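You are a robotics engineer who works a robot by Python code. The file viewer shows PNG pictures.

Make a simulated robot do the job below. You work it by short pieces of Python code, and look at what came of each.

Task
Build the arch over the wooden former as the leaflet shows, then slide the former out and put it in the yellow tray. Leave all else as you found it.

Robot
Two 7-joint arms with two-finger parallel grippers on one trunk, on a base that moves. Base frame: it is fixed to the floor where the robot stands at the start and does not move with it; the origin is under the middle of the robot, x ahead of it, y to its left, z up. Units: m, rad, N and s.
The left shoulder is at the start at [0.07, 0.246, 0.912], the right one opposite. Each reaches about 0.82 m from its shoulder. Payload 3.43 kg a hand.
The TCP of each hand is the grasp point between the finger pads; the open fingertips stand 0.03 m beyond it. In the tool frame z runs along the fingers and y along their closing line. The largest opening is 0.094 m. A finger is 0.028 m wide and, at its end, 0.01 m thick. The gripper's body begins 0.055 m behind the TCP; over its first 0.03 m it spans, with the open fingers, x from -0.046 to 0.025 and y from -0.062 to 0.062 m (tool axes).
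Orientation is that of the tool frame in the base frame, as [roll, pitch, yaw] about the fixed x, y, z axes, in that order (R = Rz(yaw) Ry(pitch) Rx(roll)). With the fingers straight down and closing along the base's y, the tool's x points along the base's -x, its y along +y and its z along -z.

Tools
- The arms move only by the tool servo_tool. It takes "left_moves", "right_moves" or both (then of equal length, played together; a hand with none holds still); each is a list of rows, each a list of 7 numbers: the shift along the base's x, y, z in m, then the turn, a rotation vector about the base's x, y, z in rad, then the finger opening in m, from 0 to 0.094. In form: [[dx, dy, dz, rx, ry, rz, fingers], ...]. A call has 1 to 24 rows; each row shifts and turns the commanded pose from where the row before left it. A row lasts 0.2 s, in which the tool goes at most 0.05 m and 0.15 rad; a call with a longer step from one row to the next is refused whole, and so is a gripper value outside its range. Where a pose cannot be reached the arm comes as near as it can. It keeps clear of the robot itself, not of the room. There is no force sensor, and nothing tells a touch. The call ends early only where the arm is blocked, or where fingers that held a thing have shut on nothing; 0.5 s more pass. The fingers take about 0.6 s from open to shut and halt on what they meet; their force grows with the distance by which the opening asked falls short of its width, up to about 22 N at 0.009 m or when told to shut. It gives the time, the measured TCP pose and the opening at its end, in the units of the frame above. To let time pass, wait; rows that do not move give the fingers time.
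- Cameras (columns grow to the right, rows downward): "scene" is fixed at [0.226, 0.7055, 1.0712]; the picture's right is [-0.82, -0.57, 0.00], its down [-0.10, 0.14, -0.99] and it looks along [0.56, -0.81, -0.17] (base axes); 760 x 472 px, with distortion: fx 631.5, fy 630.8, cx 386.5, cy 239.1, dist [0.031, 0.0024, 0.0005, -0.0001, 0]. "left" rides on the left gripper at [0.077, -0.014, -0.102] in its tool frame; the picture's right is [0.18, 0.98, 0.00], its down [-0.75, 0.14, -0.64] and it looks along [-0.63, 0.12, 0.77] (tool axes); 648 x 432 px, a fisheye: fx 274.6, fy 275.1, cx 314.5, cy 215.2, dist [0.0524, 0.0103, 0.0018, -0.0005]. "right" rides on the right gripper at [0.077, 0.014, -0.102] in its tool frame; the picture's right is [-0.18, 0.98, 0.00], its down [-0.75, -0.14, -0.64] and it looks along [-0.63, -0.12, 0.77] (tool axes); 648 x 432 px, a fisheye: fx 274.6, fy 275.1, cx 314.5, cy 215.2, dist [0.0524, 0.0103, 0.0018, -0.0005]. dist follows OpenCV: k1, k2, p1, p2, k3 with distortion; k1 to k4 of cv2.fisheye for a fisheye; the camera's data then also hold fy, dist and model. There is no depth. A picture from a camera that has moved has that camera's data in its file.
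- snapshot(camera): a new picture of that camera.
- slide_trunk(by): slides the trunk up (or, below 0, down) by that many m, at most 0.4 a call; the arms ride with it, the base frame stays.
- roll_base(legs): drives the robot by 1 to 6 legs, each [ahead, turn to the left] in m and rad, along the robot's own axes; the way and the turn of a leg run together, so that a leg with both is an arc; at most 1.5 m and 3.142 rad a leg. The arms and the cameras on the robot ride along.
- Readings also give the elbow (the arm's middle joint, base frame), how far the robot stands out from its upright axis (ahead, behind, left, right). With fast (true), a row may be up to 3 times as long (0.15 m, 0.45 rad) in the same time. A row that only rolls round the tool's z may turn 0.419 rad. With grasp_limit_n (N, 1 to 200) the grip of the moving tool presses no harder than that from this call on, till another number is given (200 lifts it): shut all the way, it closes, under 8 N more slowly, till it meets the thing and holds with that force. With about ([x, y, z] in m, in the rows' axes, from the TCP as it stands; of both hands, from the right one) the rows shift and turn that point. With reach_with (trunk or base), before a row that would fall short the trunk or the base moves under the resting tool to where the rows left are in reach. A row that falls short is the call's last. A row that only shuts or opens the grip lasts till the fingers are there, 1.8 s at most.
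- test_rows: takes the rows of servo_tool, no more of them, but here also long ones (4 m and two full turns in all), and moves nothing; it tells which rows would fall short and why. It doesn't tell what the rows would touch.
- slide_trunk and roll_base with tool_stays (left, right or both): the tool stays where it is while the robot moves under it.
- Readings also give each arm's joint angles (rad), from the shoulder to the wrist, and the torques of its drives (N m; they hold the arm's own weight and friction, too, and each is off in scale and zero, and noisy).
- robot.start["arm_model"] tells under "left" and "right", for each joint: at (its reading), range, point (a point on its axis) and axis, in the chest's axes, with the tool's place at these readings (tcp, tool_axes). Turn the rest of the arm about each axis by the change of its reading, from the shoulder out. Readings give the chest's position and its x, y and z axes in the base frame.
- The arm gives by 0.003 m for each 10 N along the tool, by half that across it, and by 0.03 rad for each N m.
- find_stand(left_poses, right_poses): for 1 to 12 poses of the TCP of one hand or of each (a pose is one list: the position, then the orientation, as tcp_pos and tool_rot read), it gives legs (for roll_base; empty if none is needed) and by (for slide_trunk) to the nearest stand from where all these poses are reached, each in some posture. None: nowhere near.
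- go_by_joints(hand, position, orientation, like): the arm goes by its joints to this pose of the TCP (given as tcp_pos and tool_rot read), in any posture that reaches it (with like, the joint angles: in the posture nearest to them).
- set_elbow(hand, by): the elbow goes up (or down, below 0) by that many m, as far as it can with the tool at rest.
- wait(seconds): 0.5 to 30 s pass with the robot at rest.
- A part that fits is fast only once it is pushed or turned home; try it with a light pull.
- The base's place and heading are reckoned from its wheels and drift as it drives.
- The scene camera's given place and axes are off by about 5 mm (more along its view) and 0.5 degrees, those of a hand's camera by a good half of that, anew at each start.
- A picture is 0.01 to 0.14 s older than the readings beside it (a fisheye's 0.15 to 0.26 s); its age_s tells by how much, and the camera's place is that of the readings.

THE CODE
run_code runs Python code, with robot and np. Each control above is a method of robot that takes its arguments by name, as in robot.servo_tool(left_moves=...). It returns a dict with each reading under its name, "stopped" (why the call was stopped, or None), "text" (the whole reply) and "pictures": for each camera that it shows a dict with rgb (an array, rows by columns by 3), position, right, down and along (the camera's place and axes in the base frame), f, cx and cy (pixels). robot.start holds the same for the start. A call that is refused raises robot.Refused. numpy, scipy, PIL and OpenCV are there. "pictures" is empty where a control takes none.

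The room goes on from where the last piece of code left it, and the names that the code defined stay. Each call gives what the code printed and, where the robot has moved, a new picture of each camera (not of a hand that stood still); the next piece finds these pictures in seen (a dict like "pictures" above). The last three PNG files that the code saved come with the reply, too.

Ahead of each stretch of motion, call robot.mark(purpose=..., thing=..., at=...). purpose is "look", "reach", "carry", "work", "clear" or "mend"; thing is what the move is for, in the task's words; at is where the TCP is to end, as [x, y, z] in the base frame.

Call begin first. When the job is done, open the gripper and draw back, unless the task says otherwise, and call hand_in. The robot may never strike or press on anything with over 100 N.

Request:
begin()

```text
The code runs in /workdir/runs/start0.
time: 0.0
left_tcp_pos: [0.5726, 0.0969, 1.0612]
left_tool_rot: [-3.141, 0.003, -3.142]
left_finger_gap: 0.0939
left_joint angles: [2.363, -0.164, 0.387, 0.393, 0.873, -2.576, 1.368]
left_joint torques: [12.52, 2.54, 1.49, -11.15, -0.01, -0.1, -0.03]
left_elbow: [0.2889, 0.1858, 1.094]
right_tcp_pos: [0.3837, -0.1803, 0.9976]
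right_tool_rot: [3.141, -0.001, -3.139]
right_finger_gap: 0.0939
right_joint angles: [2.96, 0.642, 0.766, 1.862, 0.061, -1.967, 1.424]
right_joint torques: [6.91, -0.55, 5.69, -6.34, -0.1, -0.15, -0.1]
right_elbow: [0.1352, -0.4049, 1.151]
trunk travel left (down, up): [-0.492, 0.348]
robot x, y, heading: [0.0012, 0.0032, 0.002]
stands out: [0.625, 0.272, 0.309, 0.482]
chest position: [0.0002, -0.0002, 0.912]
chest axes: [[1.0, 0.0, -0.0001], [0.0, 1.0, 0.0001], [0.0001, -0.0001, 1.0]]
at 0 s; pictures: scene, right, left
```

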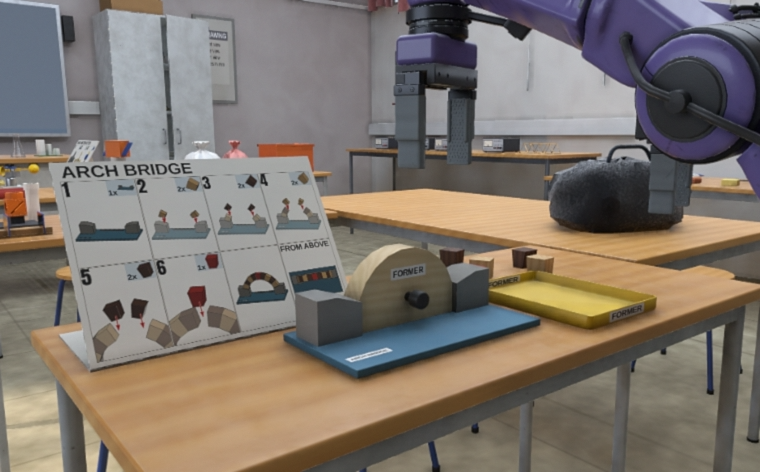

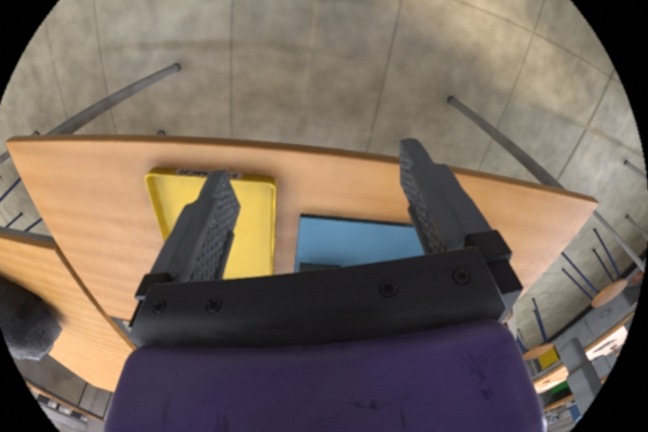

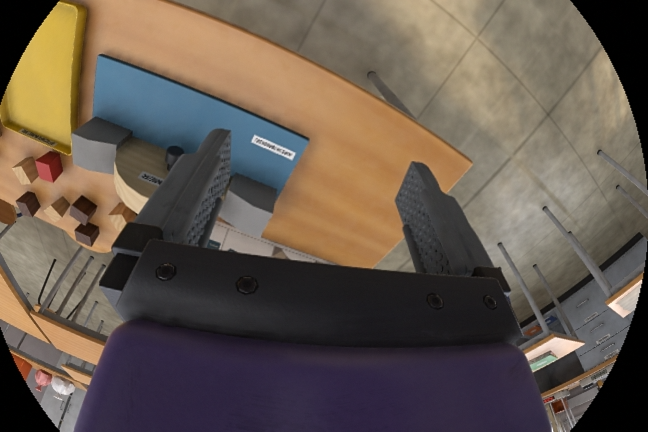

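```python
import cv2, numpy as np
from PIL import Image
print(robot.start.keys())
P=robot.start['pictures']
for k,v in P.items():
    print(k,{a:(b if a!='rgb' else b.shape) for a,b in v.items()})
def crop(img,x0,y0,x1,y1,s,name):
    im=Image.fromarray(img[y0:y1,x0:x1]).resize((int((x1-x0)*s),int((y1-y0)*s)),Image.BICUBIC); im.save(name)
crop(P['scene']['rgb'],40,145,360,385,4,'a.png')
crop(P['scene']['rgb'],270,220,680,400,3.5,'b.png')
crop(P['left']['rgb'],0,80,240,270,5,'c.png')
print(robot.start['arm_model'])
```

```text
dict_keys(['stopped', 'text', 'time', 'left_tcp_pos', 'left_tool_rot', 'left_finger_gap', 'left_joint angles', 'left_joint torques', 'left_elbow', 'right_tcp_pos', 'right_tool_rot', 'right_finger_gap', 'right_joint angles', 'right_joint torques', 'right_elbow', 'trunk travel left (down, up)', 'robot x, y, heading', 'stands out', 'chest position', 'chest axes', 'pictures', 'arm_model'])
scene {'position': array([0.226 , 0.7055, 1.0712]), 'right': array([-0.8195, -0.573 ,  0.    ]), 'down': array([-0.0958,  0.137 , -0.9859]), 'along': array([ 0.565 , -0.808 , -0.1672]), 'f': 631.5, 'cx': 386.5, 'cy': 239.1, 'fy': 630.8, 'dist': array([ 0.031 ,  0.0024,  0.0005, -0.0001,  0.    ]), 'model': 'radial', 'age_s': 0.03, 'rgb': (472, 760, 3)}
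right {'position': array([ 0.306 , -0.1661,  1.0991]), 'right': array([0.1837, 0.983 , 0.    ]), 'down': array([ 0.7529, -0.1408,  0.6429]), 'along': array([ 0.6319, -0.118 , -0.766 ]), 'f': 274.6, 'cx': 314.5, 'cy': 215.2, 'fy': 275.1, 'dist': array([ 0.0524,  0.0103,  0.0018, -0.0005]), 'model': 'fisheye', 'age_s': 0.192, 'rgb': (432, 648, 3)}
left {'position': array([0.4961, 0.0827, 1.163 ]), 'right': array([-1.823e-01,  9.833e-01,  3.000e-04]), 'down': array([0.7522, 0.1393, 0.6441]), 'along': array([ 0.6332,  0.1175, -0.765 ]), 'f': 274.6, 'cx': 314.5, 'cy': 215.2, 'fy': 275.1, 'dist': array([ 0.0524,  0.0103,  0.0018, -0.0005]), 'model': 'fisheye', 'age_s': 0.187, 'rgb': (432, 648, 3)}
{'left': {'at': [2.36335, -0.16441, 0.38764, 0.39252, 0.87232, -2.57558, 1.36764], 'range': [[-1.15192, 2.96706], [-0.40143, 2.56563], [-2.56563, 2.56563], [0.03491, 2.51327], [-2.86234, 2.86234], [-2.86234, 2.86234], [-3.00197, 3.00197]], 'point': [[0.0699, 0.1771, 0.0001], [0.0699, 0.2464, 0.0001], [0.13, 0.2321, 0.0611], [0.2886, 0.1879, 0.1829], [0.3733, 0.1648, 0.251], [0.5724, 0.098, 0.3383], [0.5725, 0.098, 0.2833]], 'axis': [[0.0, -1.0, 0.0001], [-0.7123, 0.0001, 0.7019], [-0.6924, 0.1637, -0.7027], [0.3756, 0.9133, -0.1574], [-0.8754, 0.2939, -0.3838], [-0.8488, -0.1745, 0.4991], [-0.0012, -0.0001, 1.0]], 'slides': [False, False, False, False, False, False, False], 'tcp': [0.5726, 0.098, 0.1483], 'tool_axes': [[-1.0, 0.0002, -0.0012], [0.0002, 1.0, 0.0001], [0.0012, 0.0001, -1.0]]}, 'right': {'at': [2.96008, 0.64141, 0.76585, 1.86192, 0.06178, -1.96734, 1.42454], 'range': [[-1.15192, 2.96706], [-0.40143, 2.56563], [-2.56563, 2.56563], [0.03491, 2.51327], [-2.86234, 2.86234], [-2.86234, 2.86234], [-3.00197, 3.00197]], 'point': [[0.0699, -0.177, 0.0001], [0.0699, -0.2462, 0.0001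], [0.0824, -0.2982, 0.0686], [0.135, -0.403, 0.2365], [0.2217, -0.3399, 0.2656], [0.383, -0.1798, 0.2747], [0.383, -0.1798, 0.2197]], 'axis': [[0.0, -1.0, 0.0001], [0.9836, 0.0, -0.1804], [0.1445, -0.5983, 0.7881], [-0.604, 0.5775, 0.5492], [0.7093, 0.7038, 0.04], [0.8574, -0.125, -0.4993], [0.001, -0.0002, -1.0]], 'slides': [False, False, False, False, False, False, False], 'tcp': [0.3832, -0.1799, 0.0847], 'tool_axes': [[-1.0, -0.0016, -0.001], [-0.0016, 1.0, -0.0002], [0.001, -0.0002, -1.0]]}}
at 0 s; pictures: a.png, b.png, c.png
```

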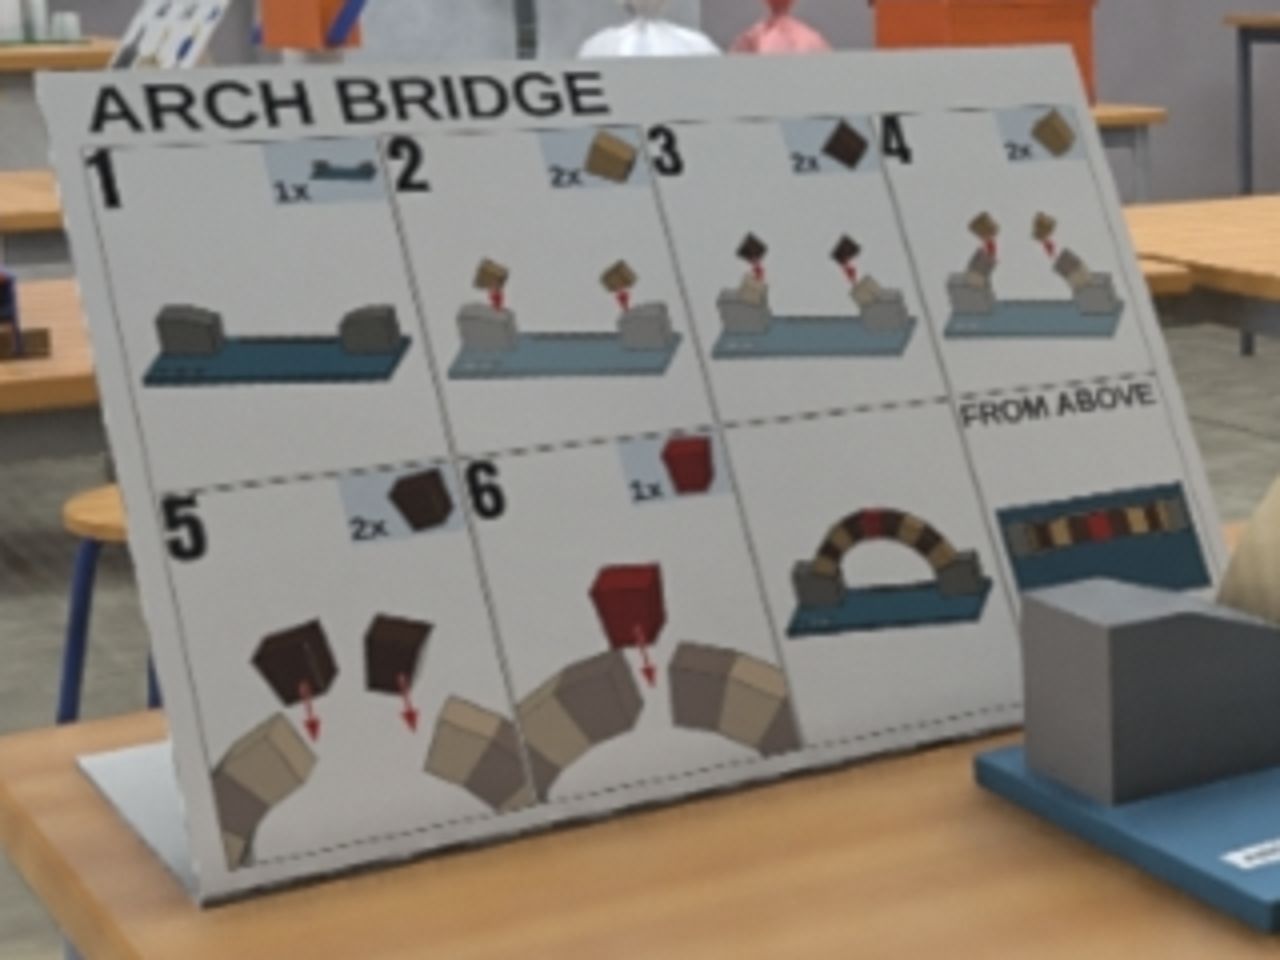

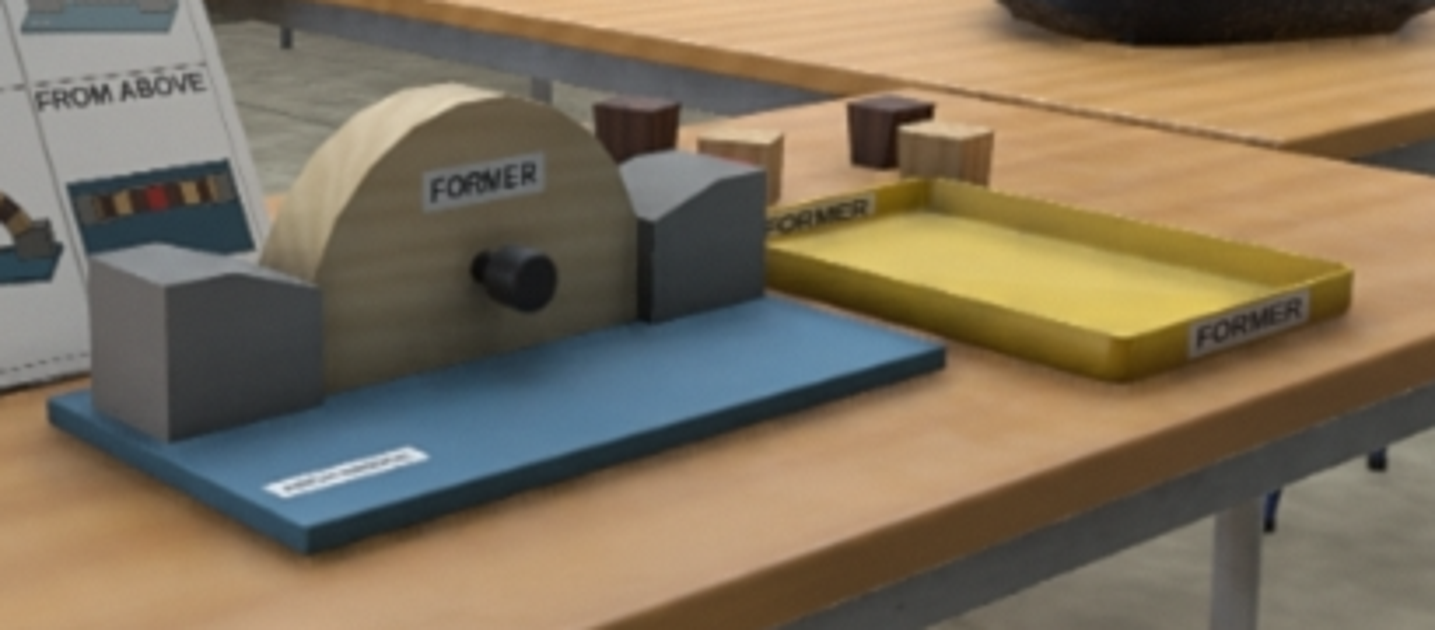

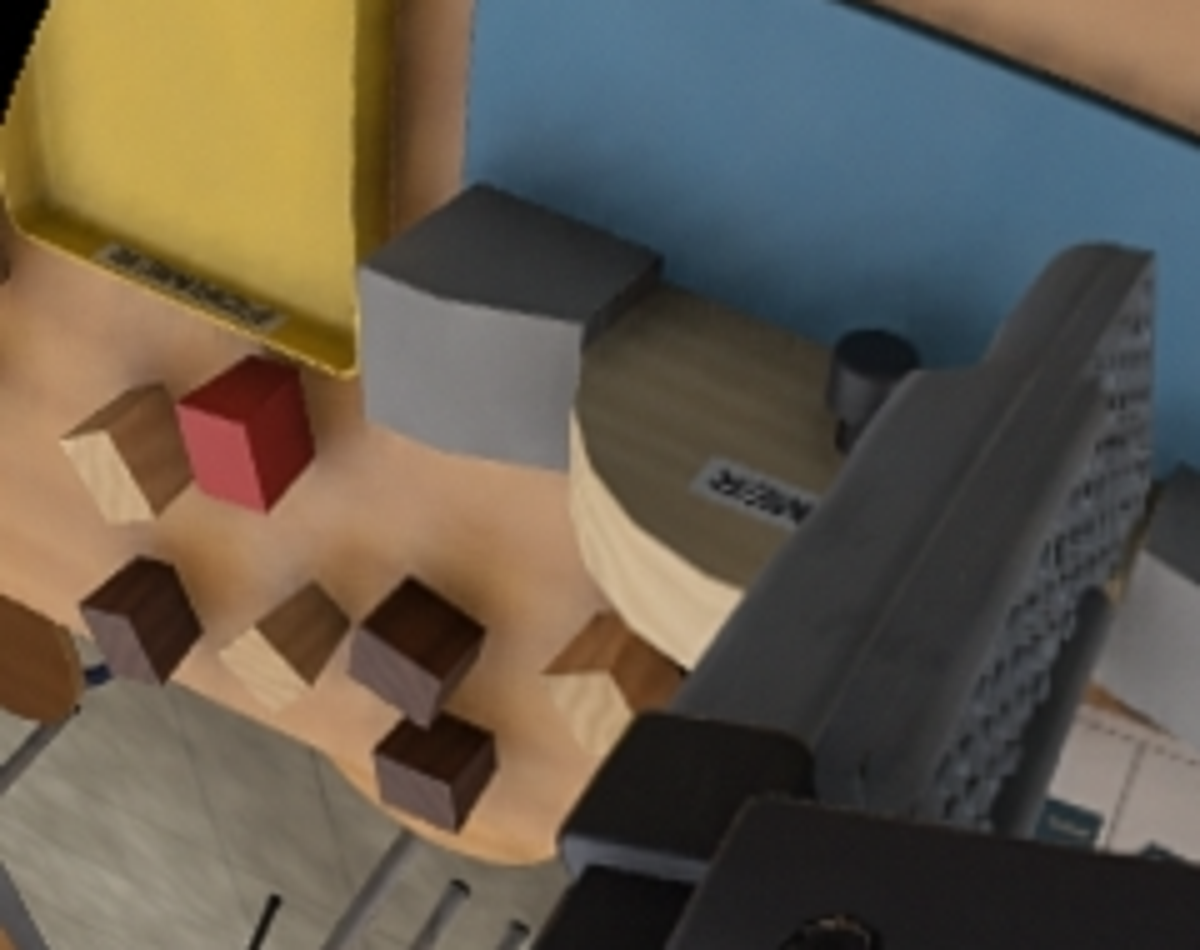

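```python
from scipy.spatial.transform import Rotation as Rot
from scipy.optimize import least_squares
def K(c): return np.array([[c['f'],0,c['cx']],[0,c['fy'],c['cy']],[0,0,1.]])
def Rc(c):
    M=np.array([c['right'],c['down'],c['along']],float)
    u,s,vt=np.linalg.svd(M); return u@vt
def ray(c,uv):
    p=np.array(uv,float).reshape(-1,1,2)
    if c['model']=='fisheye':
        x=(p[:,0,0]-c['cx'])/c['f']; y=(p[:,0,1]-c['cy'])/c['fy']
        td=np.hypot(x,y); k=c['dist']; t=td.copy()
        for i in range(20):
            f=t*(1+k[0]*t**2+k[1]*t**4+k[2]*t**6+k[3]*t**8)-td
            df=1+3*k[0]*t**2+5*k[1]*t**4+7*k[2]*t**6+9*k[3]*t**8
            t-=f/df
        s=np.sin(t)/np.maximum(td,1e-9)
        d=np.stack([x*s,y*s,np.cos(t)],1)
    else:
        n=cv2.undistortPoints(p,K(c),np.array(c['dist'])).reshape(-1,2)
        d=np.c_[n,np.ones(len(n))]; d/=np.linalg.norm(d,axis=1)[:,None]
    d=d@Rc(c)
    return d[0] if np.ndim(uv)==1 else d
def proj(c,X):
    X=np.array(X,float); one=X.ndim==1
    q=(X.reshape(-1,3)-c['position'])@Rc(c).T
    if c['model']=='fisheye':
        r=np.hypot(q[:,0],q[:,1]); t=np.arctan2(r,q[:,2]); k=c['dist']
        td=t*(1+k[0]*t**2+k[1]*t**4+k[2]*t**6+k[3]*t**8)
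        s=td/np.maximum(r,1e-12)
        uv=np.stack([c['f']*q[:,0]*s+c['cx'],c['fy']*q[:,1]*s+c['cy']],1)
    else:
        x=q[:,0]/q[:,2]; y=q[:,1]/q[:,2]; r2=x*x+y*y; k1,k2,p1,p2,k3=c['dist']
        f=1+k1*r2+k2*r2**2+k3*r2**3
        uv=np.stack([c['f']*(x*f+2*p1*x*y+p2*(r2+2*x*x))+c['cx'],c['fy']*(y*f+p1*(r2+2*y*y)+2*p2*x*y)+c['cy']],1)
    return uv[0] if one else uv
def onz(c,uv,z):
    d=ray(c,uv); return c['position']+d*((z-c['position'][2])/d[...,2])[...,None]
def tri(obs):
    A=np.zeros((3,3));b=np.zeros(3)
    for c,uv in obs:
        d=ray(c,uv); M=np.eye(3)-np.outer(d,d); A+=M;b+=M@c['position']
    X=np.linalg.solve(A,b)
    return X,[np.round(proj(c,X)-uv,1) for c,uv in obs]
np.set_printoptions(precision=4,suppress=True,linewidth=160)
S0,L0,R0=P['scene'],P['left'],P['right']
def sb(x,y): return np.array([270+(x+.5)/3.5-.5,220+(y+.5)/3.5-.5])
def lc(x,y): return np.array([0+(x+.5)/5-.5,80+(y+.5)/5-.5])
print('abut R front top outer',tri([(S0,sb(765,168)),(L0,lc(360,265))]))
print('abut R front top kink',tri([(S0,sb(730,168)),(L0,lc(445,297))]))
print('abut R front top inner',tri([(S0,sb(651,221)),(L0,lc(583,323))]))
print('abut R front bot inner',tri([(S0,sb(651,323)),(L0,lc(662,257))]))
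print('abut R front bot outer',tri([(S0,sb(765,296)),(L0,lc(482,183))]))
print('knob',tri([(S0,sb(536,283)),(L0,lc(876,354))]))
print('plate front right',tri([(S0,sb(944,347)),(L0,np.array([99,56.])),(R0,np.array([300,216.]))]))
print('plate front left',tri([(S0,sb(307,529)),(L0,np.array([309,141.]))]))
def zoom(img,x0,y0,x1,y1,s,name,pts=None,lines=None,grid=True,gain=1.0):
    a=cv2.resize(img[y0:y1,x0:x1],None,fx=s,fy=s,interpolation=cv2.INTER_CUBIC)
    if gain!=1.0: a=(255*(a/255.)**(1/gain)).astype(np.uint8)
    a=np.ascontiguousarray(a)
    f=lambda p:(int(round(((p[0]-x0+.5)*s-.5)*16)),int(round(((p[1]-y0+.5)*s-.5)*16)))
    if grid:
        st=10 if s>=5 else 20
        for x in range((x0//st+1)*st,x1,st):
            X=int((x-x0+.5)*s); cv2.line(a,(X,0),(X,8),(255,255,0),1); cv2.putText(a,str(x),(X-12,20),0,.38,(255,255,0),1)
        for y in range((y0//st+1)*st,y1,st):
            Y=int((y-y0+.5)*s); cv2.line(a,(0,Y),(8,Y),(255,255,0),1); cv2.putText(a,str(y),(10,Y+4),0,.38,(255,255,0),1)
    if lines is not None:
        for l in lines:
            for p,q in zip(l[:-1],l[1:]): cv2.line(a,f(p),f(q),(0,255,0),1,cv2.LINE_AA,4)
    if pts is not None:
        for p in pts: cv2.circle(a,f(p),40,(255,0,255),1,cv2.LINE_AA,4)
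    Image.fromarray(a).save(name)
zoom(S0['rgb'],280,235,500,360,6,'a.png')
zoom(L0['rgb'],0,130,150,265,8,'b.png')
zoom(L0['rgb'],130,110,330,260,6,'c.png')
```

```text
abut R front top outer (array([ 0.6753, -0.2528,  0.8449]), [array([5.6, 0.4]), array([3.1, 5.2])])
abut R front top kink (array([ 0.6787, -0.2165,  0.8506]), [array([4.1, 0.5]), array([2.1, 4. ])])
abut R front top inner (array([ 0.6996, -0.1842,  0.8276]), [array([5.8, 1.1]), array([2.7, 5.5])])
abut R front bot inner (array([ 0.6993, -0.1847,  0.7787]), [array([5.4, 1. ]), array([2.3, 4.8])])
abut R front bot outer (array([ 0.6744, -0.2528,  0.7813]), [array([5.1, 0.4]), array([2.4, 4.4])])
knob (array([ 0.7046, -0.088 ,  0.8178]), [array([5.1, 1.6]), array([2., 5.])])
plate front right (array([ 0.5751, -0.2364,  0.7743]), [array([6.4, 2.1]), array([0.4, 4.7]), array([1.9, 1.6])])
plate front left (array([0.6794, 0.11  , 0.7753]), [array([4.8, 2.2]), array([1.2, 4.1])])
at 0 s; pictures: a.png, b.png, c.png
```

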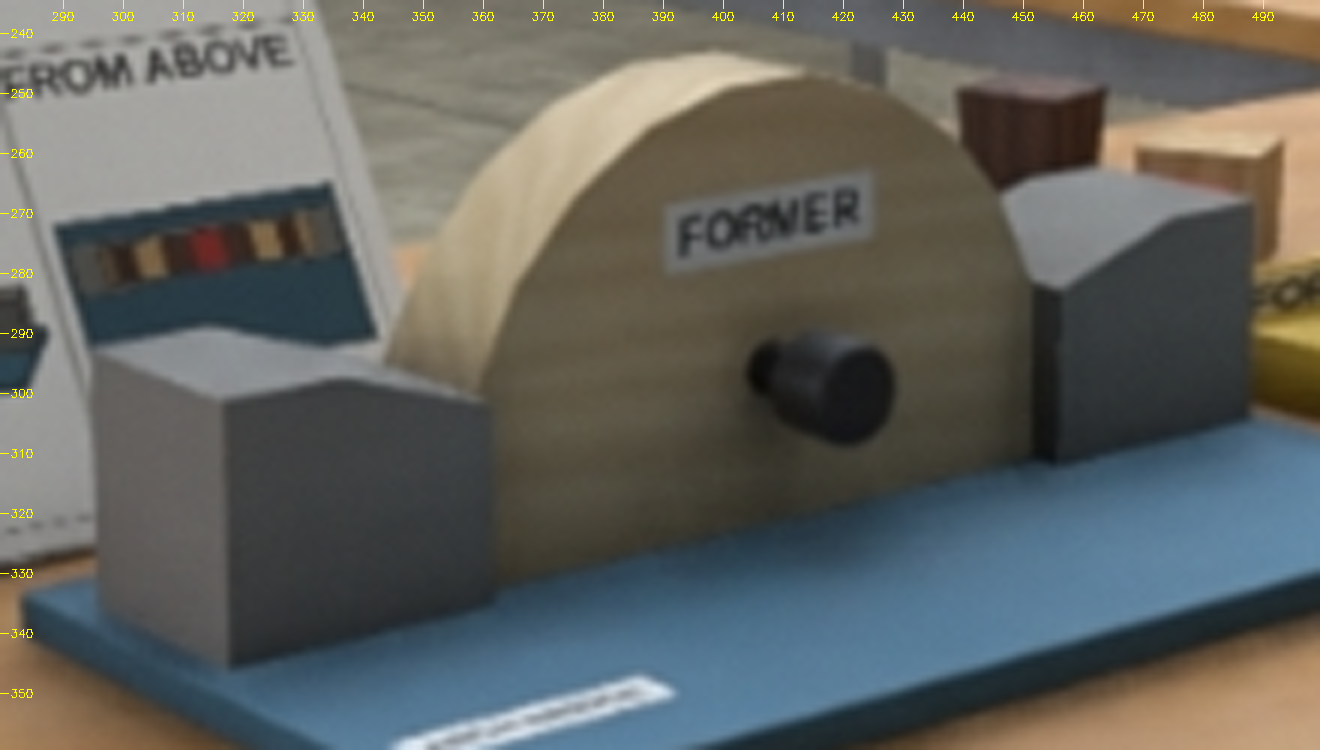

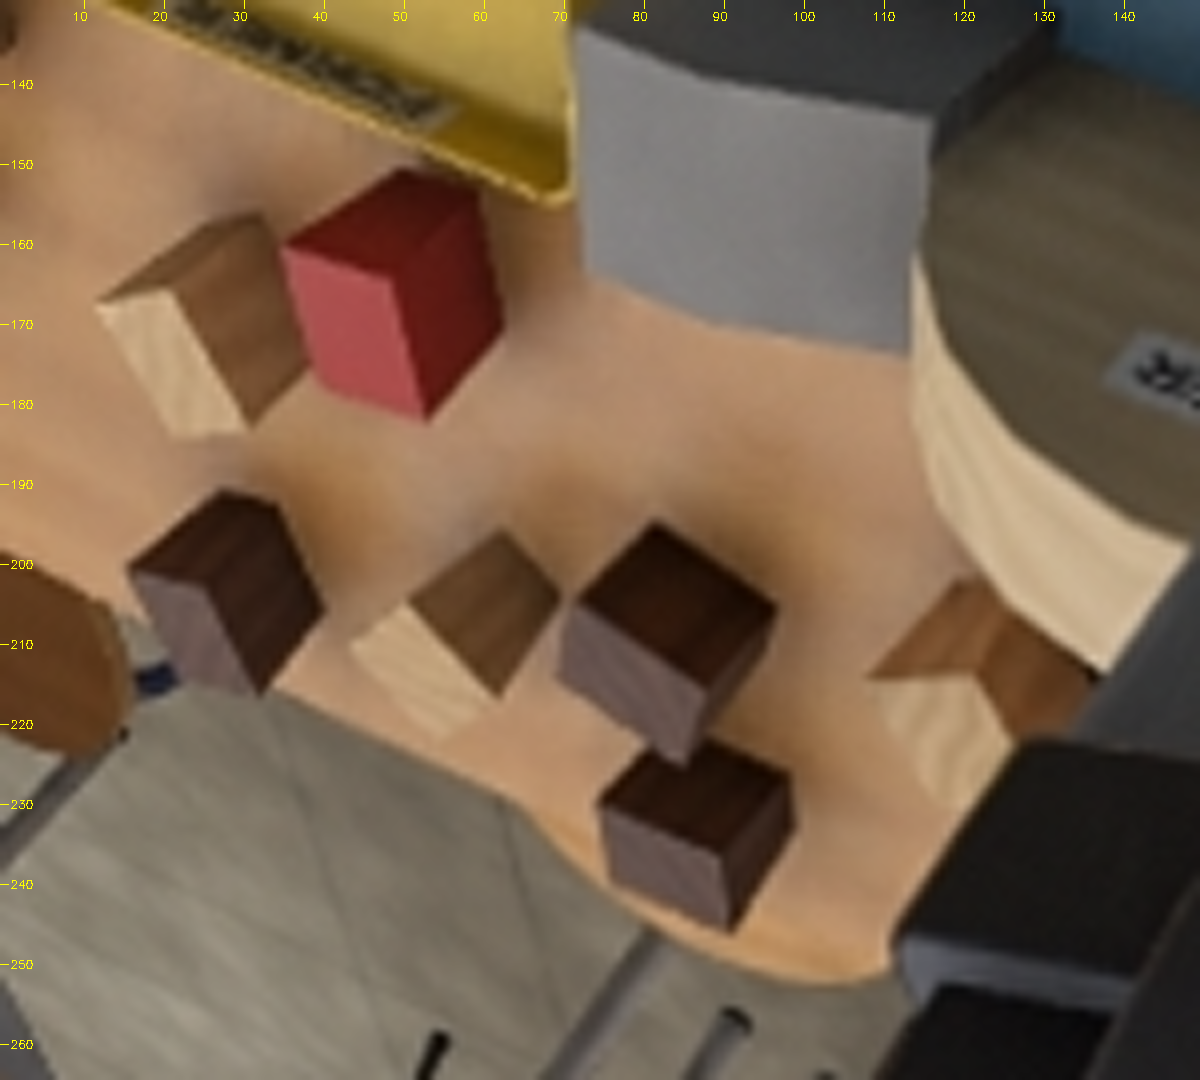

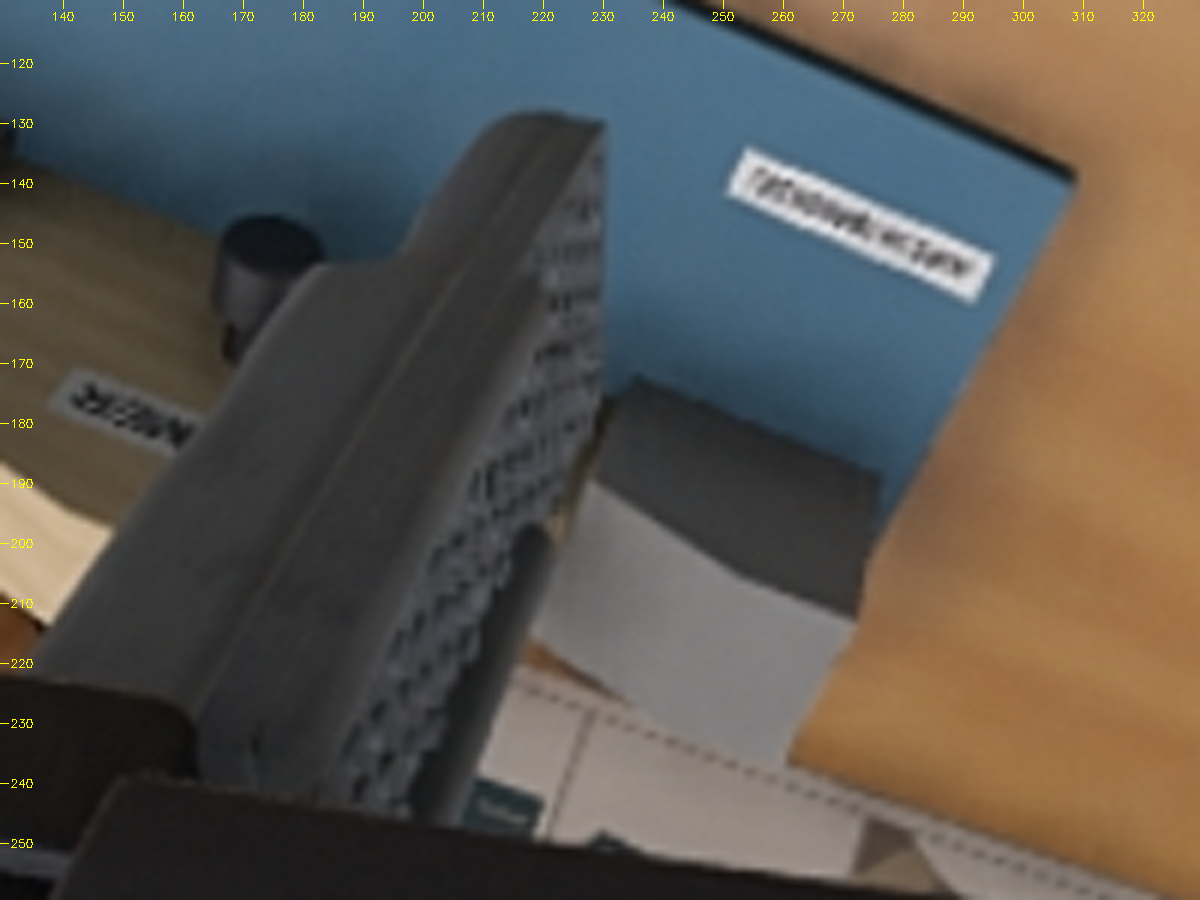

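```python
def topview(c,z,x0,x1,y0,y1,res,name=None,step=0.05):
    xs=np.arange(x1,x0,-res); ys=np.arange(y1,y0,-res)
    X,Y=np.meshgrid(xs,ys,indexing='ij')
    W=np.stack([X,Y,np.full_like(X,z)],-1).reshape(-1,3)
    uv=proj(c,W); bad=((W-c['position'])@c['along'])<0.01; uv[bad]=-100
    uv=uv.reshape(X.shape+(2,)).astype(np.float32)
    a=cv2.remap(c['rgb'],uv[...,0],uv[...,1],cv2.INTER_CUBIC)
    for x in np.arange(np.ceil(x0/step)*step,x1,step):
        r=int((x1-x)/res); cv2.line(a,(0,r),(10,r),(255,255,0),1); cv2.putText(a,'%.2f'%x,(12,r+4),0,.4,(255,255,0),1)
        for y in np.arange(np.ceil(y0/step)*step,y1,step):
            cv2.circle(a,(int((y1-y)/res),r),1,(0,255,0),-1)
    for y in np.arange(np.ceil(y0/step)*step,y1,step):
        r=int((y1-y)/res); cv2.line(a,(r,0),(r,10),(255,255,0),1); cv2.putText(a,'%.2f'%y,(r-16,22),0,.4,(255,255,0),1)
    if name: Image.fromarray(a).save(name)
    return a
topview(L0,0.765,0.2,1.3,-0.9,0.6,0.0012,'a.png',0.1)
topview(R0,0.765,0.2,1.3,-0.9,0.6,0.0012,'b.png',0.1)
topview(S0,0.765,0.2,1.3,-0.9,0.6,0.0012,'c.png',0.1)
for n,uv in dict(l1=(21,175),red=(44,171),d1=(24,208),l2=(53,213),d2=(78,215),d3=(83,238),l3=(118,220)).items():
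    print(n,onz(L0,np.array(uv,float),0.805))
```

```text
l1 [ 0.7964 -0.4992  0.805 ]
red [ 0.7776 -0.4123  0.805 ]
d1 [ 0.8974 -0.553   0.805 ]
l2 [ 0.8938 -0.4454  0.805 ]
d2 [ 0.8844 -0.3622  0.805 ]
d3 [ 0.9593 -0.3815  0.805 ]
l3 [ 0.8773 -0.2512  0.805 ]
at 0 s; pictures: a.png, b.png, c.png
```

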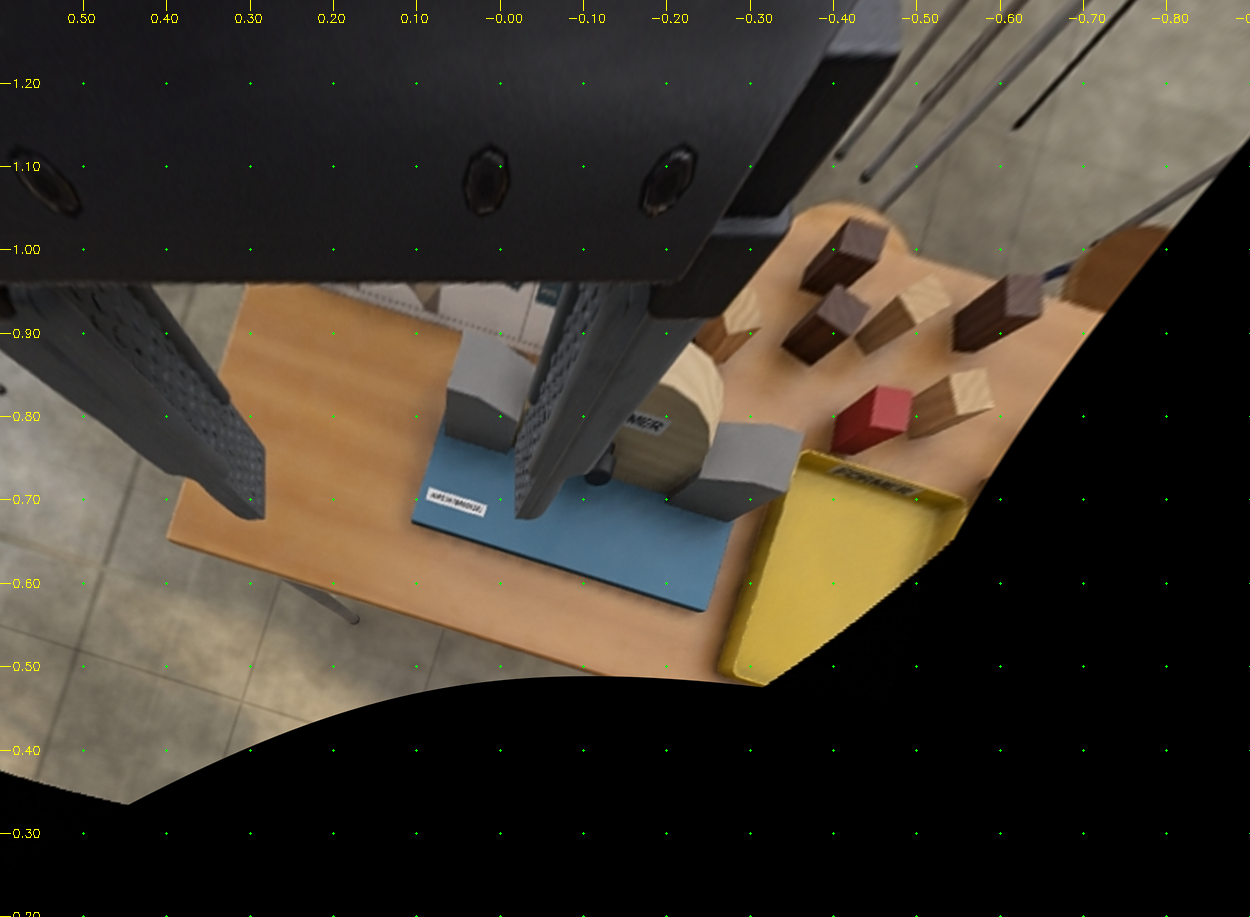

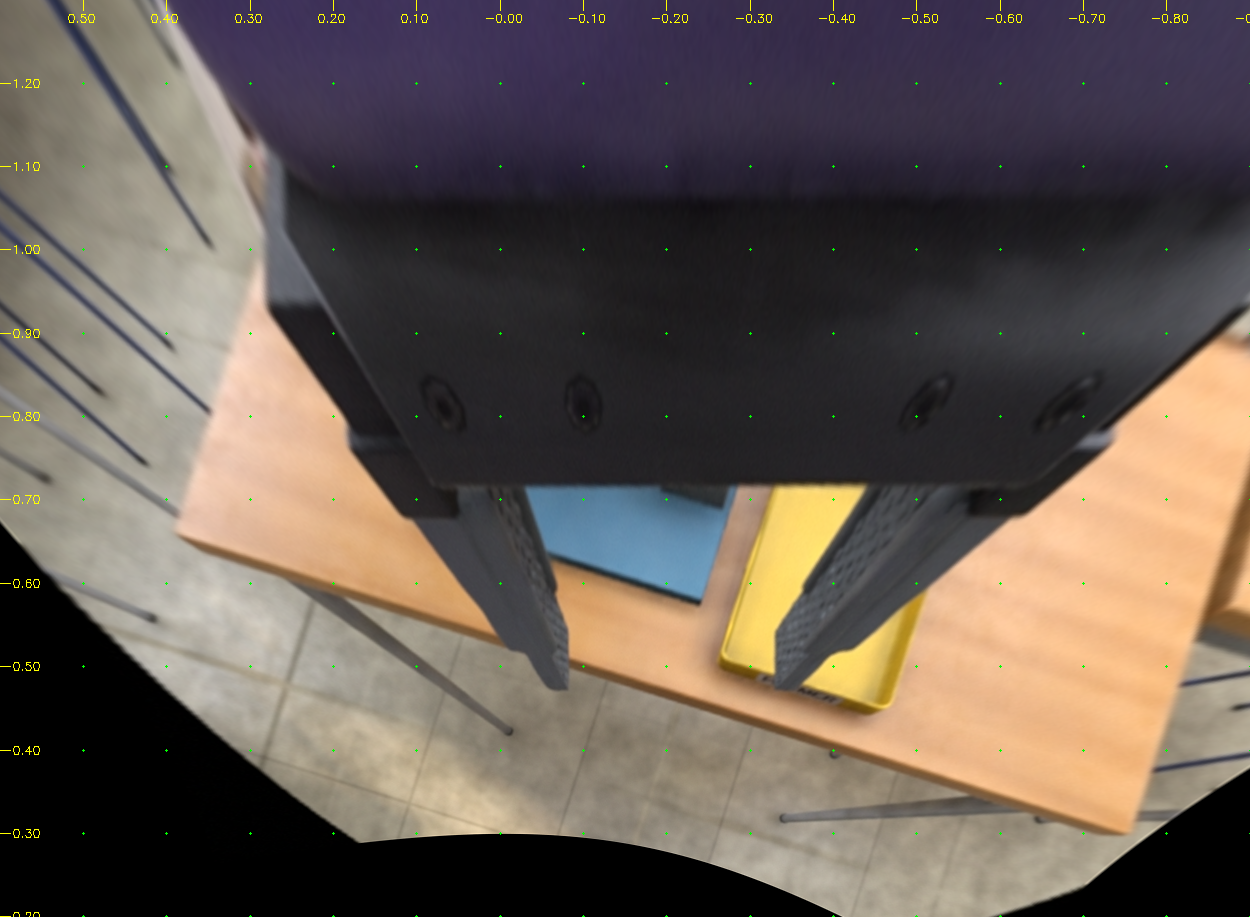

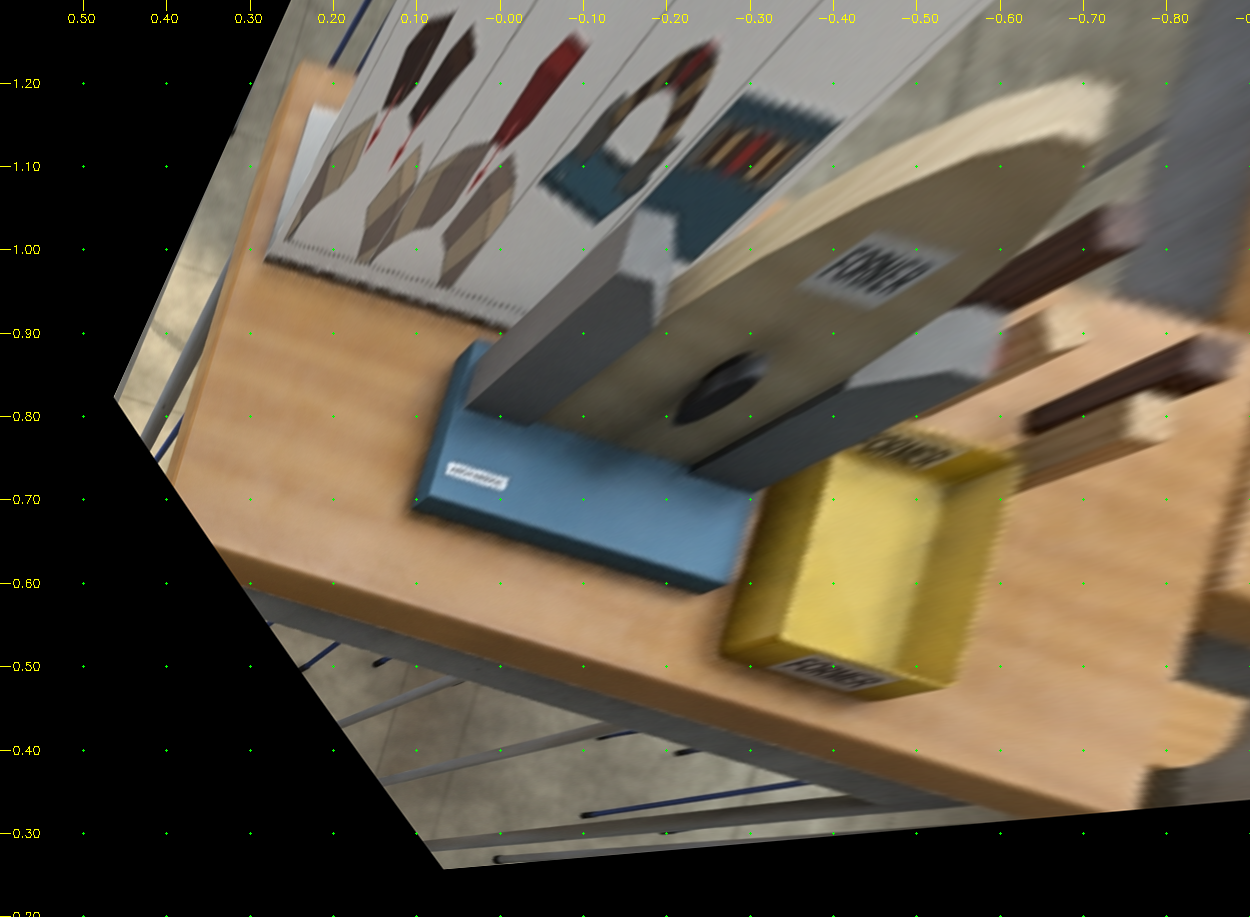

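```python
def zz(x0,y0,s): return lambda x,y: np.array([x0+(x+.5)/s-.5,y0+(y+.5)/s-.5])
za=zz(280,235,6); zb=zz(0,130,8); zc=zz(130,110,6)
def adj(c,p):
    d=dict(c); R=Rc(c)@Rot.from_rotvec(p[3:6]).as_matrix().T
    d['position']=c['position']+p[:3]; d['right'],d['down'],d['along']=R; return d
# arch frame: u ahead, v left, w up; origin plate top under arch centre
names='x y yaw z hw vi vk vo hi hk pf pb pv fw kz ku zt'.split()
g0=dict(x=.755,y=-.1,yaw=-.297,z=.775,hw=.03,vi=.087,vk=.127,vo=.158,hi=.048,hk=.065,pf=-.14,pb=.04,pv=.18,fw=.02,kz=.04,ku=-.055,zt=.763)
def A2W(g,p):
    return np.array([g['x'],g['y'],g['z']])+np.array(p,float)@Rot.from_euler('z',g['yaw']).as_matrix().T
def pts0(g):
    hw,vi,vk,vo,hi,hk=[g[k] for k in 'hw vi vk vo hi hk'.split()]
    return [
    ('S',za(226,402),(-hw,vo,hk)),('S',za(232,668),(-hw,vo,0)),('S',za(91,351),(hw,vo,hk)),('S',za(99,612),(hw,vo,0)),
    ('S',za(338,377),(-hw,vk,hk)),('S',za(208,326),(hw,vk,hk)),('S',za(492,404),(-hw,vi,hi)),('S',za(495,600),(-hw,vi,0)),
    ('S',za(1058,290),(-hw,-vi,hi)),('S',za(1058,464),(-hw,-vi,0)),('S',za(1174,217),(-hw,-vk,hk)),('S',za(1253,201),(-hw,-vo,hk)),('S',za(1251,417),(-hw,-vo,0)),('S',za(1115,167),(hw,-vo,hk)),
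    ('S',za(21,600),(g['pb'],g['pv'],0)),('S',sb(307,529),(g['pf'],g['pv'],0)),('S',sb(944,347),(g['pf'],-g['pv'],0)),('S',za(853,393),(g['ku'],0,g['kz'])),
    ('S',za(1032,457),(-g['fw'],-vi,0)),('S',sb(307,554),(g['pf'],g['pv'],g['zt']-g['z'])),('S',sb(944,367),(g['pf'],-g['pv'],g['zt']-g['z'])),
    ('L',zb(575,25),(-hw,-vo,hk)),('L',zb(700,73),(-hw,-vk,hk)),('L',zb(932,119),(-hw,-vi,hi)),('L',zb(585,272),(hw,-vo,hk)),('L',zb(700,320),(hw,-vk,hk)),
    ('L',lc(662,257),(-hw,-vi,0)),('L',lc(482,183),(-hw,-vo,0)),('L',zc(637,375),(-hw,vi,0)),('L',zc(880,474),(-hw,vo,0)),('L',zc(858,622),(-hw,vo,hk)),('L',zc(740,575),(-hw,vk,hk)),('L',zc(590,478),(-hw,vi,hi)),('L',zc(787,762),(hw,vo,hk)),
    ('L',zc(1077,185),(g['pf'],g['pv'],0)),('L',np.array([98.5,56.]),(g['pf'],-g['pv'],0)),('L',zc(272,243),(g['ku'],0,g['kz'])),('R',np.array([300,216.]),(g['pf'],-g['pv'],0))]
def res(p):
    g=dict(zip(names,p)); n=len(names)
    C=dict(S=adj(S0,p[n:n+6]),L=adj(L0,p[n+6:n+12]),R=adj(R0,p[n+12:n+18]))
    r=[(proj(C[k],A2W(g,X))-uv)/0.5 for k,uv,X in pts0(g)]
    r.append(p[n:]/np.array([.005]*3+[.009]*3+([.003]*3+[.005]*3)*2))
    return np.concatenate(r)
s=least_squares(res,np.r_[[g0[k] for k in names],np.zeros(18)])
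g1=dict(zip(names,s.x)); print({k:round(v,4) for k,v in g1.items()}); print(s.x[len(names):].reshape(3,6)); print(np.round(s.fun[:-18]*.5,1))
S1=adj(S0,s.x[17:23]); L1=adj(L0,s.x[23:29]); R1=adj(R0,s.x[29:35])
print('slope',np.degrees(np.arctan2(g1['hk']-g1['hi'],g1['vk']-g1['vi'])))
def W2A(g,X): return (np.array(X)-[g['x'],g['y'],g['z']])@Rot.from_euler('z',g['yaw']).as_matrix()
def onu(g,c,uv,u):
    o=W2A(g,c['position']); d=ray(c,uv)@Rot.from_euler('z',g['yaw']).as_matrix(); return o+d*(u-o[0])/d[0]
F=np.array([onu(g1,S1,za(*q),-g1['fw']) for q in [(486,385),(520,280),(580,190),(650,125),(725,88),(805,77),(880,90),(945,130),(1000,195),(1030,275)]])
print(F)
c=least_squares(lambda p:np.hypot(F[:,1]-p[0],F[:,2]-p[1])-p[2],[0,0.01,.09]); print(c.x,c.fun)
```

```text
{'x': np.float64(0.7468), 'y': np.float64(-0.1039), 'yaw': np.float64(-0.2976), 'z': np.float64(0.7768), 'hw': np.float64(0.0286), 'vi': np.float64(0.0956), 'vk': np.float64(0.1398), 'vo': np.float64(0.1715), 'hi': np.float64(0.0504), 'hk': np.float64(0.0648), 'pf': np.float64(-0.1328), 'pb': np.float64(0.0514), 'pv': np.float64(0.1792), 'fw': np.float64(0.0185), 'kz': np.float64(0.0422), 'ku': np.float64(-0.0527), 'zt': np.float64(0.7666)}
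[[-0.0058 -0.0022  0.0017  0.0022  0.004  -0.0096]
 [ 0.0028 -0.0001  0.0002  0.0014  0.0046 -0.0008]
 [-0.0007  0.0009 -0.0008  0.001   0.0012  0.0005]]
[-0.5 -0.3 -0.7  0.8  0.5 -0.3  0.1 -0.4  0.1  0.1 -0.2  0.5  0.1  0.2 -0.2  1.1  0.5 -0.3 -0.1  0.6  0.3 -0.4  0.2 -0.3 -0.6  0.7 -1.1 -0.1  0.6 -1.2  0.
 -0.5  0.4 -0.7  0.6  0.2 -0.1  0.4  0.   0.2  0.1 -0.2 -0.2  0.1  0.2  0.6 -0.1  0.1  0.1 -0.8  0.8 -0.4  0.5 -0.2 -0.2  0.2 -0.2 -0.1  0.8  0.3  0.  -0.3
  0.4  0.1  0.2 -0.1 -0.8  0.2 -0.5  0.1 -1.1 -0.4  0.3  0.5  0.  -0. ]
slope 17.981726661394546
[[-0.0185  0.0902  0.0524]
 [-0.0185  0.0797  0.0771]
 [-0.0185  0.0613  0.097 ]
 [-0.0185  0.0393  0.1106]
 [-0.0185  0.015   0.1172]
 [-0.0185 -0.0117  0.1169]
 [-0.0185 -0.0377  0.1105]
 [-0.0185 -0.0611  0.0969]
 [-0.0185 -0.0818  0.0764]
 [-0.0185 -0.0937  0.0525]]
[-0.0009  0.0206  0.0977] [-0.0013  0.0007  0.0008  0.0008  0.0001 -0.0008 -0.0006 -0.0005  0.0006  0.0004]
at 0 s; pictures: none, as the robot has not moved
```

```python
tops=dict(l1=[(97,304),(173,288),(248,432),(177,439)],red=[(284,248),(392,279),(428,422),(322,392)],d1=[(127,569),(205,587),(260,698),(180,680)],
 l2=[(350,648),(410,600),(499,698),(440,742)],d2=[(575,608),(706,685),(685,767),(558,680)],d3=[(597,803),(722,854),(732,935),(610,882)],l3=[(869,678),(972,675),(1018,755),(950,808)])
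for zt in (0.805,0.812):
  for k,v in tops.items():
    X=np.array([onz(L1,zb(*q),zt) for q in v]); A=W2A(g1,X)
    e=np.roll(A,-1,0)-A
    print(k,X.mean(0),A.mean(0)[:2],np.round(np.linalg.norm(e,axis=1),4),np.round(np.degrees(np.arctan2(e[:,1],e[:,0]))))
zoom(S0['rgb'],430,235,570,300,10,'a.png',gain=1.3)
zoom(L0['rgb'],0,100,80,230,8,'b.png',gain=1.5)
```

```text
l1 [ 0.7965 -0.4958  0.805 ] [ 0.1623 -0.3601] [0.0399 0.0451 0.0361 0.044 ] [ 119.   25.  -62. -150.]
red [ 0.7785 -0.4105  0.805 ] [ 0.1201 -0.2838] [0.0384 0.0434 0.0389 0.0443] [  99.    7.  -80. -174.]
d1 [ 0.8984 -0.5521  0.805 ] [ 0.2763 -0.3841] [0.0376 0.0432 0.0396 0.0443] [ 106.   15.  -73. -167.]
l2 [ 0.8944 -0.4447  0.805 ] [ 0.241  -0.2825] [0.0455 0.0373 0.0442 0.0382] [ 139.   48.  -40. -130.]
d2 [ 0.8835 -0.3587  0.805 ] [ 0.2053 -0.2035] [0.0429 0.0402 0.0438 0.0347] [  80.  -16. -108.  162.]
d3 [ 0.9578 -0.3798  0.805 ] [ 0.2826 -0.2019] [0.0443 0.0386 0.0443 0.037 ] [ 93.  -2. -89. 178.]
l3 [ 0.8782 -0.2486  0.805 ] [ 0.168  -0.0998] [0.0348 0.0261 0.038  0.0443] [ 119.   31.  -33. -148.]
l1 [ 0.7906 -0.4845  0.812 ] [ 0.1535 -0.351 ] [0.0392 0.0442 0.0354 0.0431] [ 119.   25.  -62. -150.]
red [ 0.773  -0.4008  0.812 ] [ 0.1121 -0.2762] [0.0376 0.0426 0.0381 0.0435] [  99.    7.  -80. -174.]
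d1 [ 0.8906 -0.5397  0.812 ] [ 0.2652 -0.3745] [0.0369 0.0424 0.0388 0.0434] [ 106.   15.  -73. -167.]
l2 [ 0.8866 -0.4344  0.812 ] [ 0.2305 -0.275 ] [0.0446 0.0366 0.0433 0.0374] [ 139.   48.  -40. -130.]
d2 [ 0.876  -0.3501  0.812 ] [ 0.1956 -0.1975] [0.0421 0.0394 0.0429 0.034 ] [  80.  -16. -108.  162.]
d3 [ 0.9488 -0.3708  0.812 ] [ 0.2713 -0.1959] [0.0434 0.0378 0.0435 0.0363] [ 93.  -2. -89. 178.]
l3 [ 0.8707 -0.2421  0.812 ] [ 0.159  -0.0958] [0.0342 0.0256 0.0373 0.0434] [ 119.   31.  -33. -148.]
at 0 s; pictures: a.png, b.png
```

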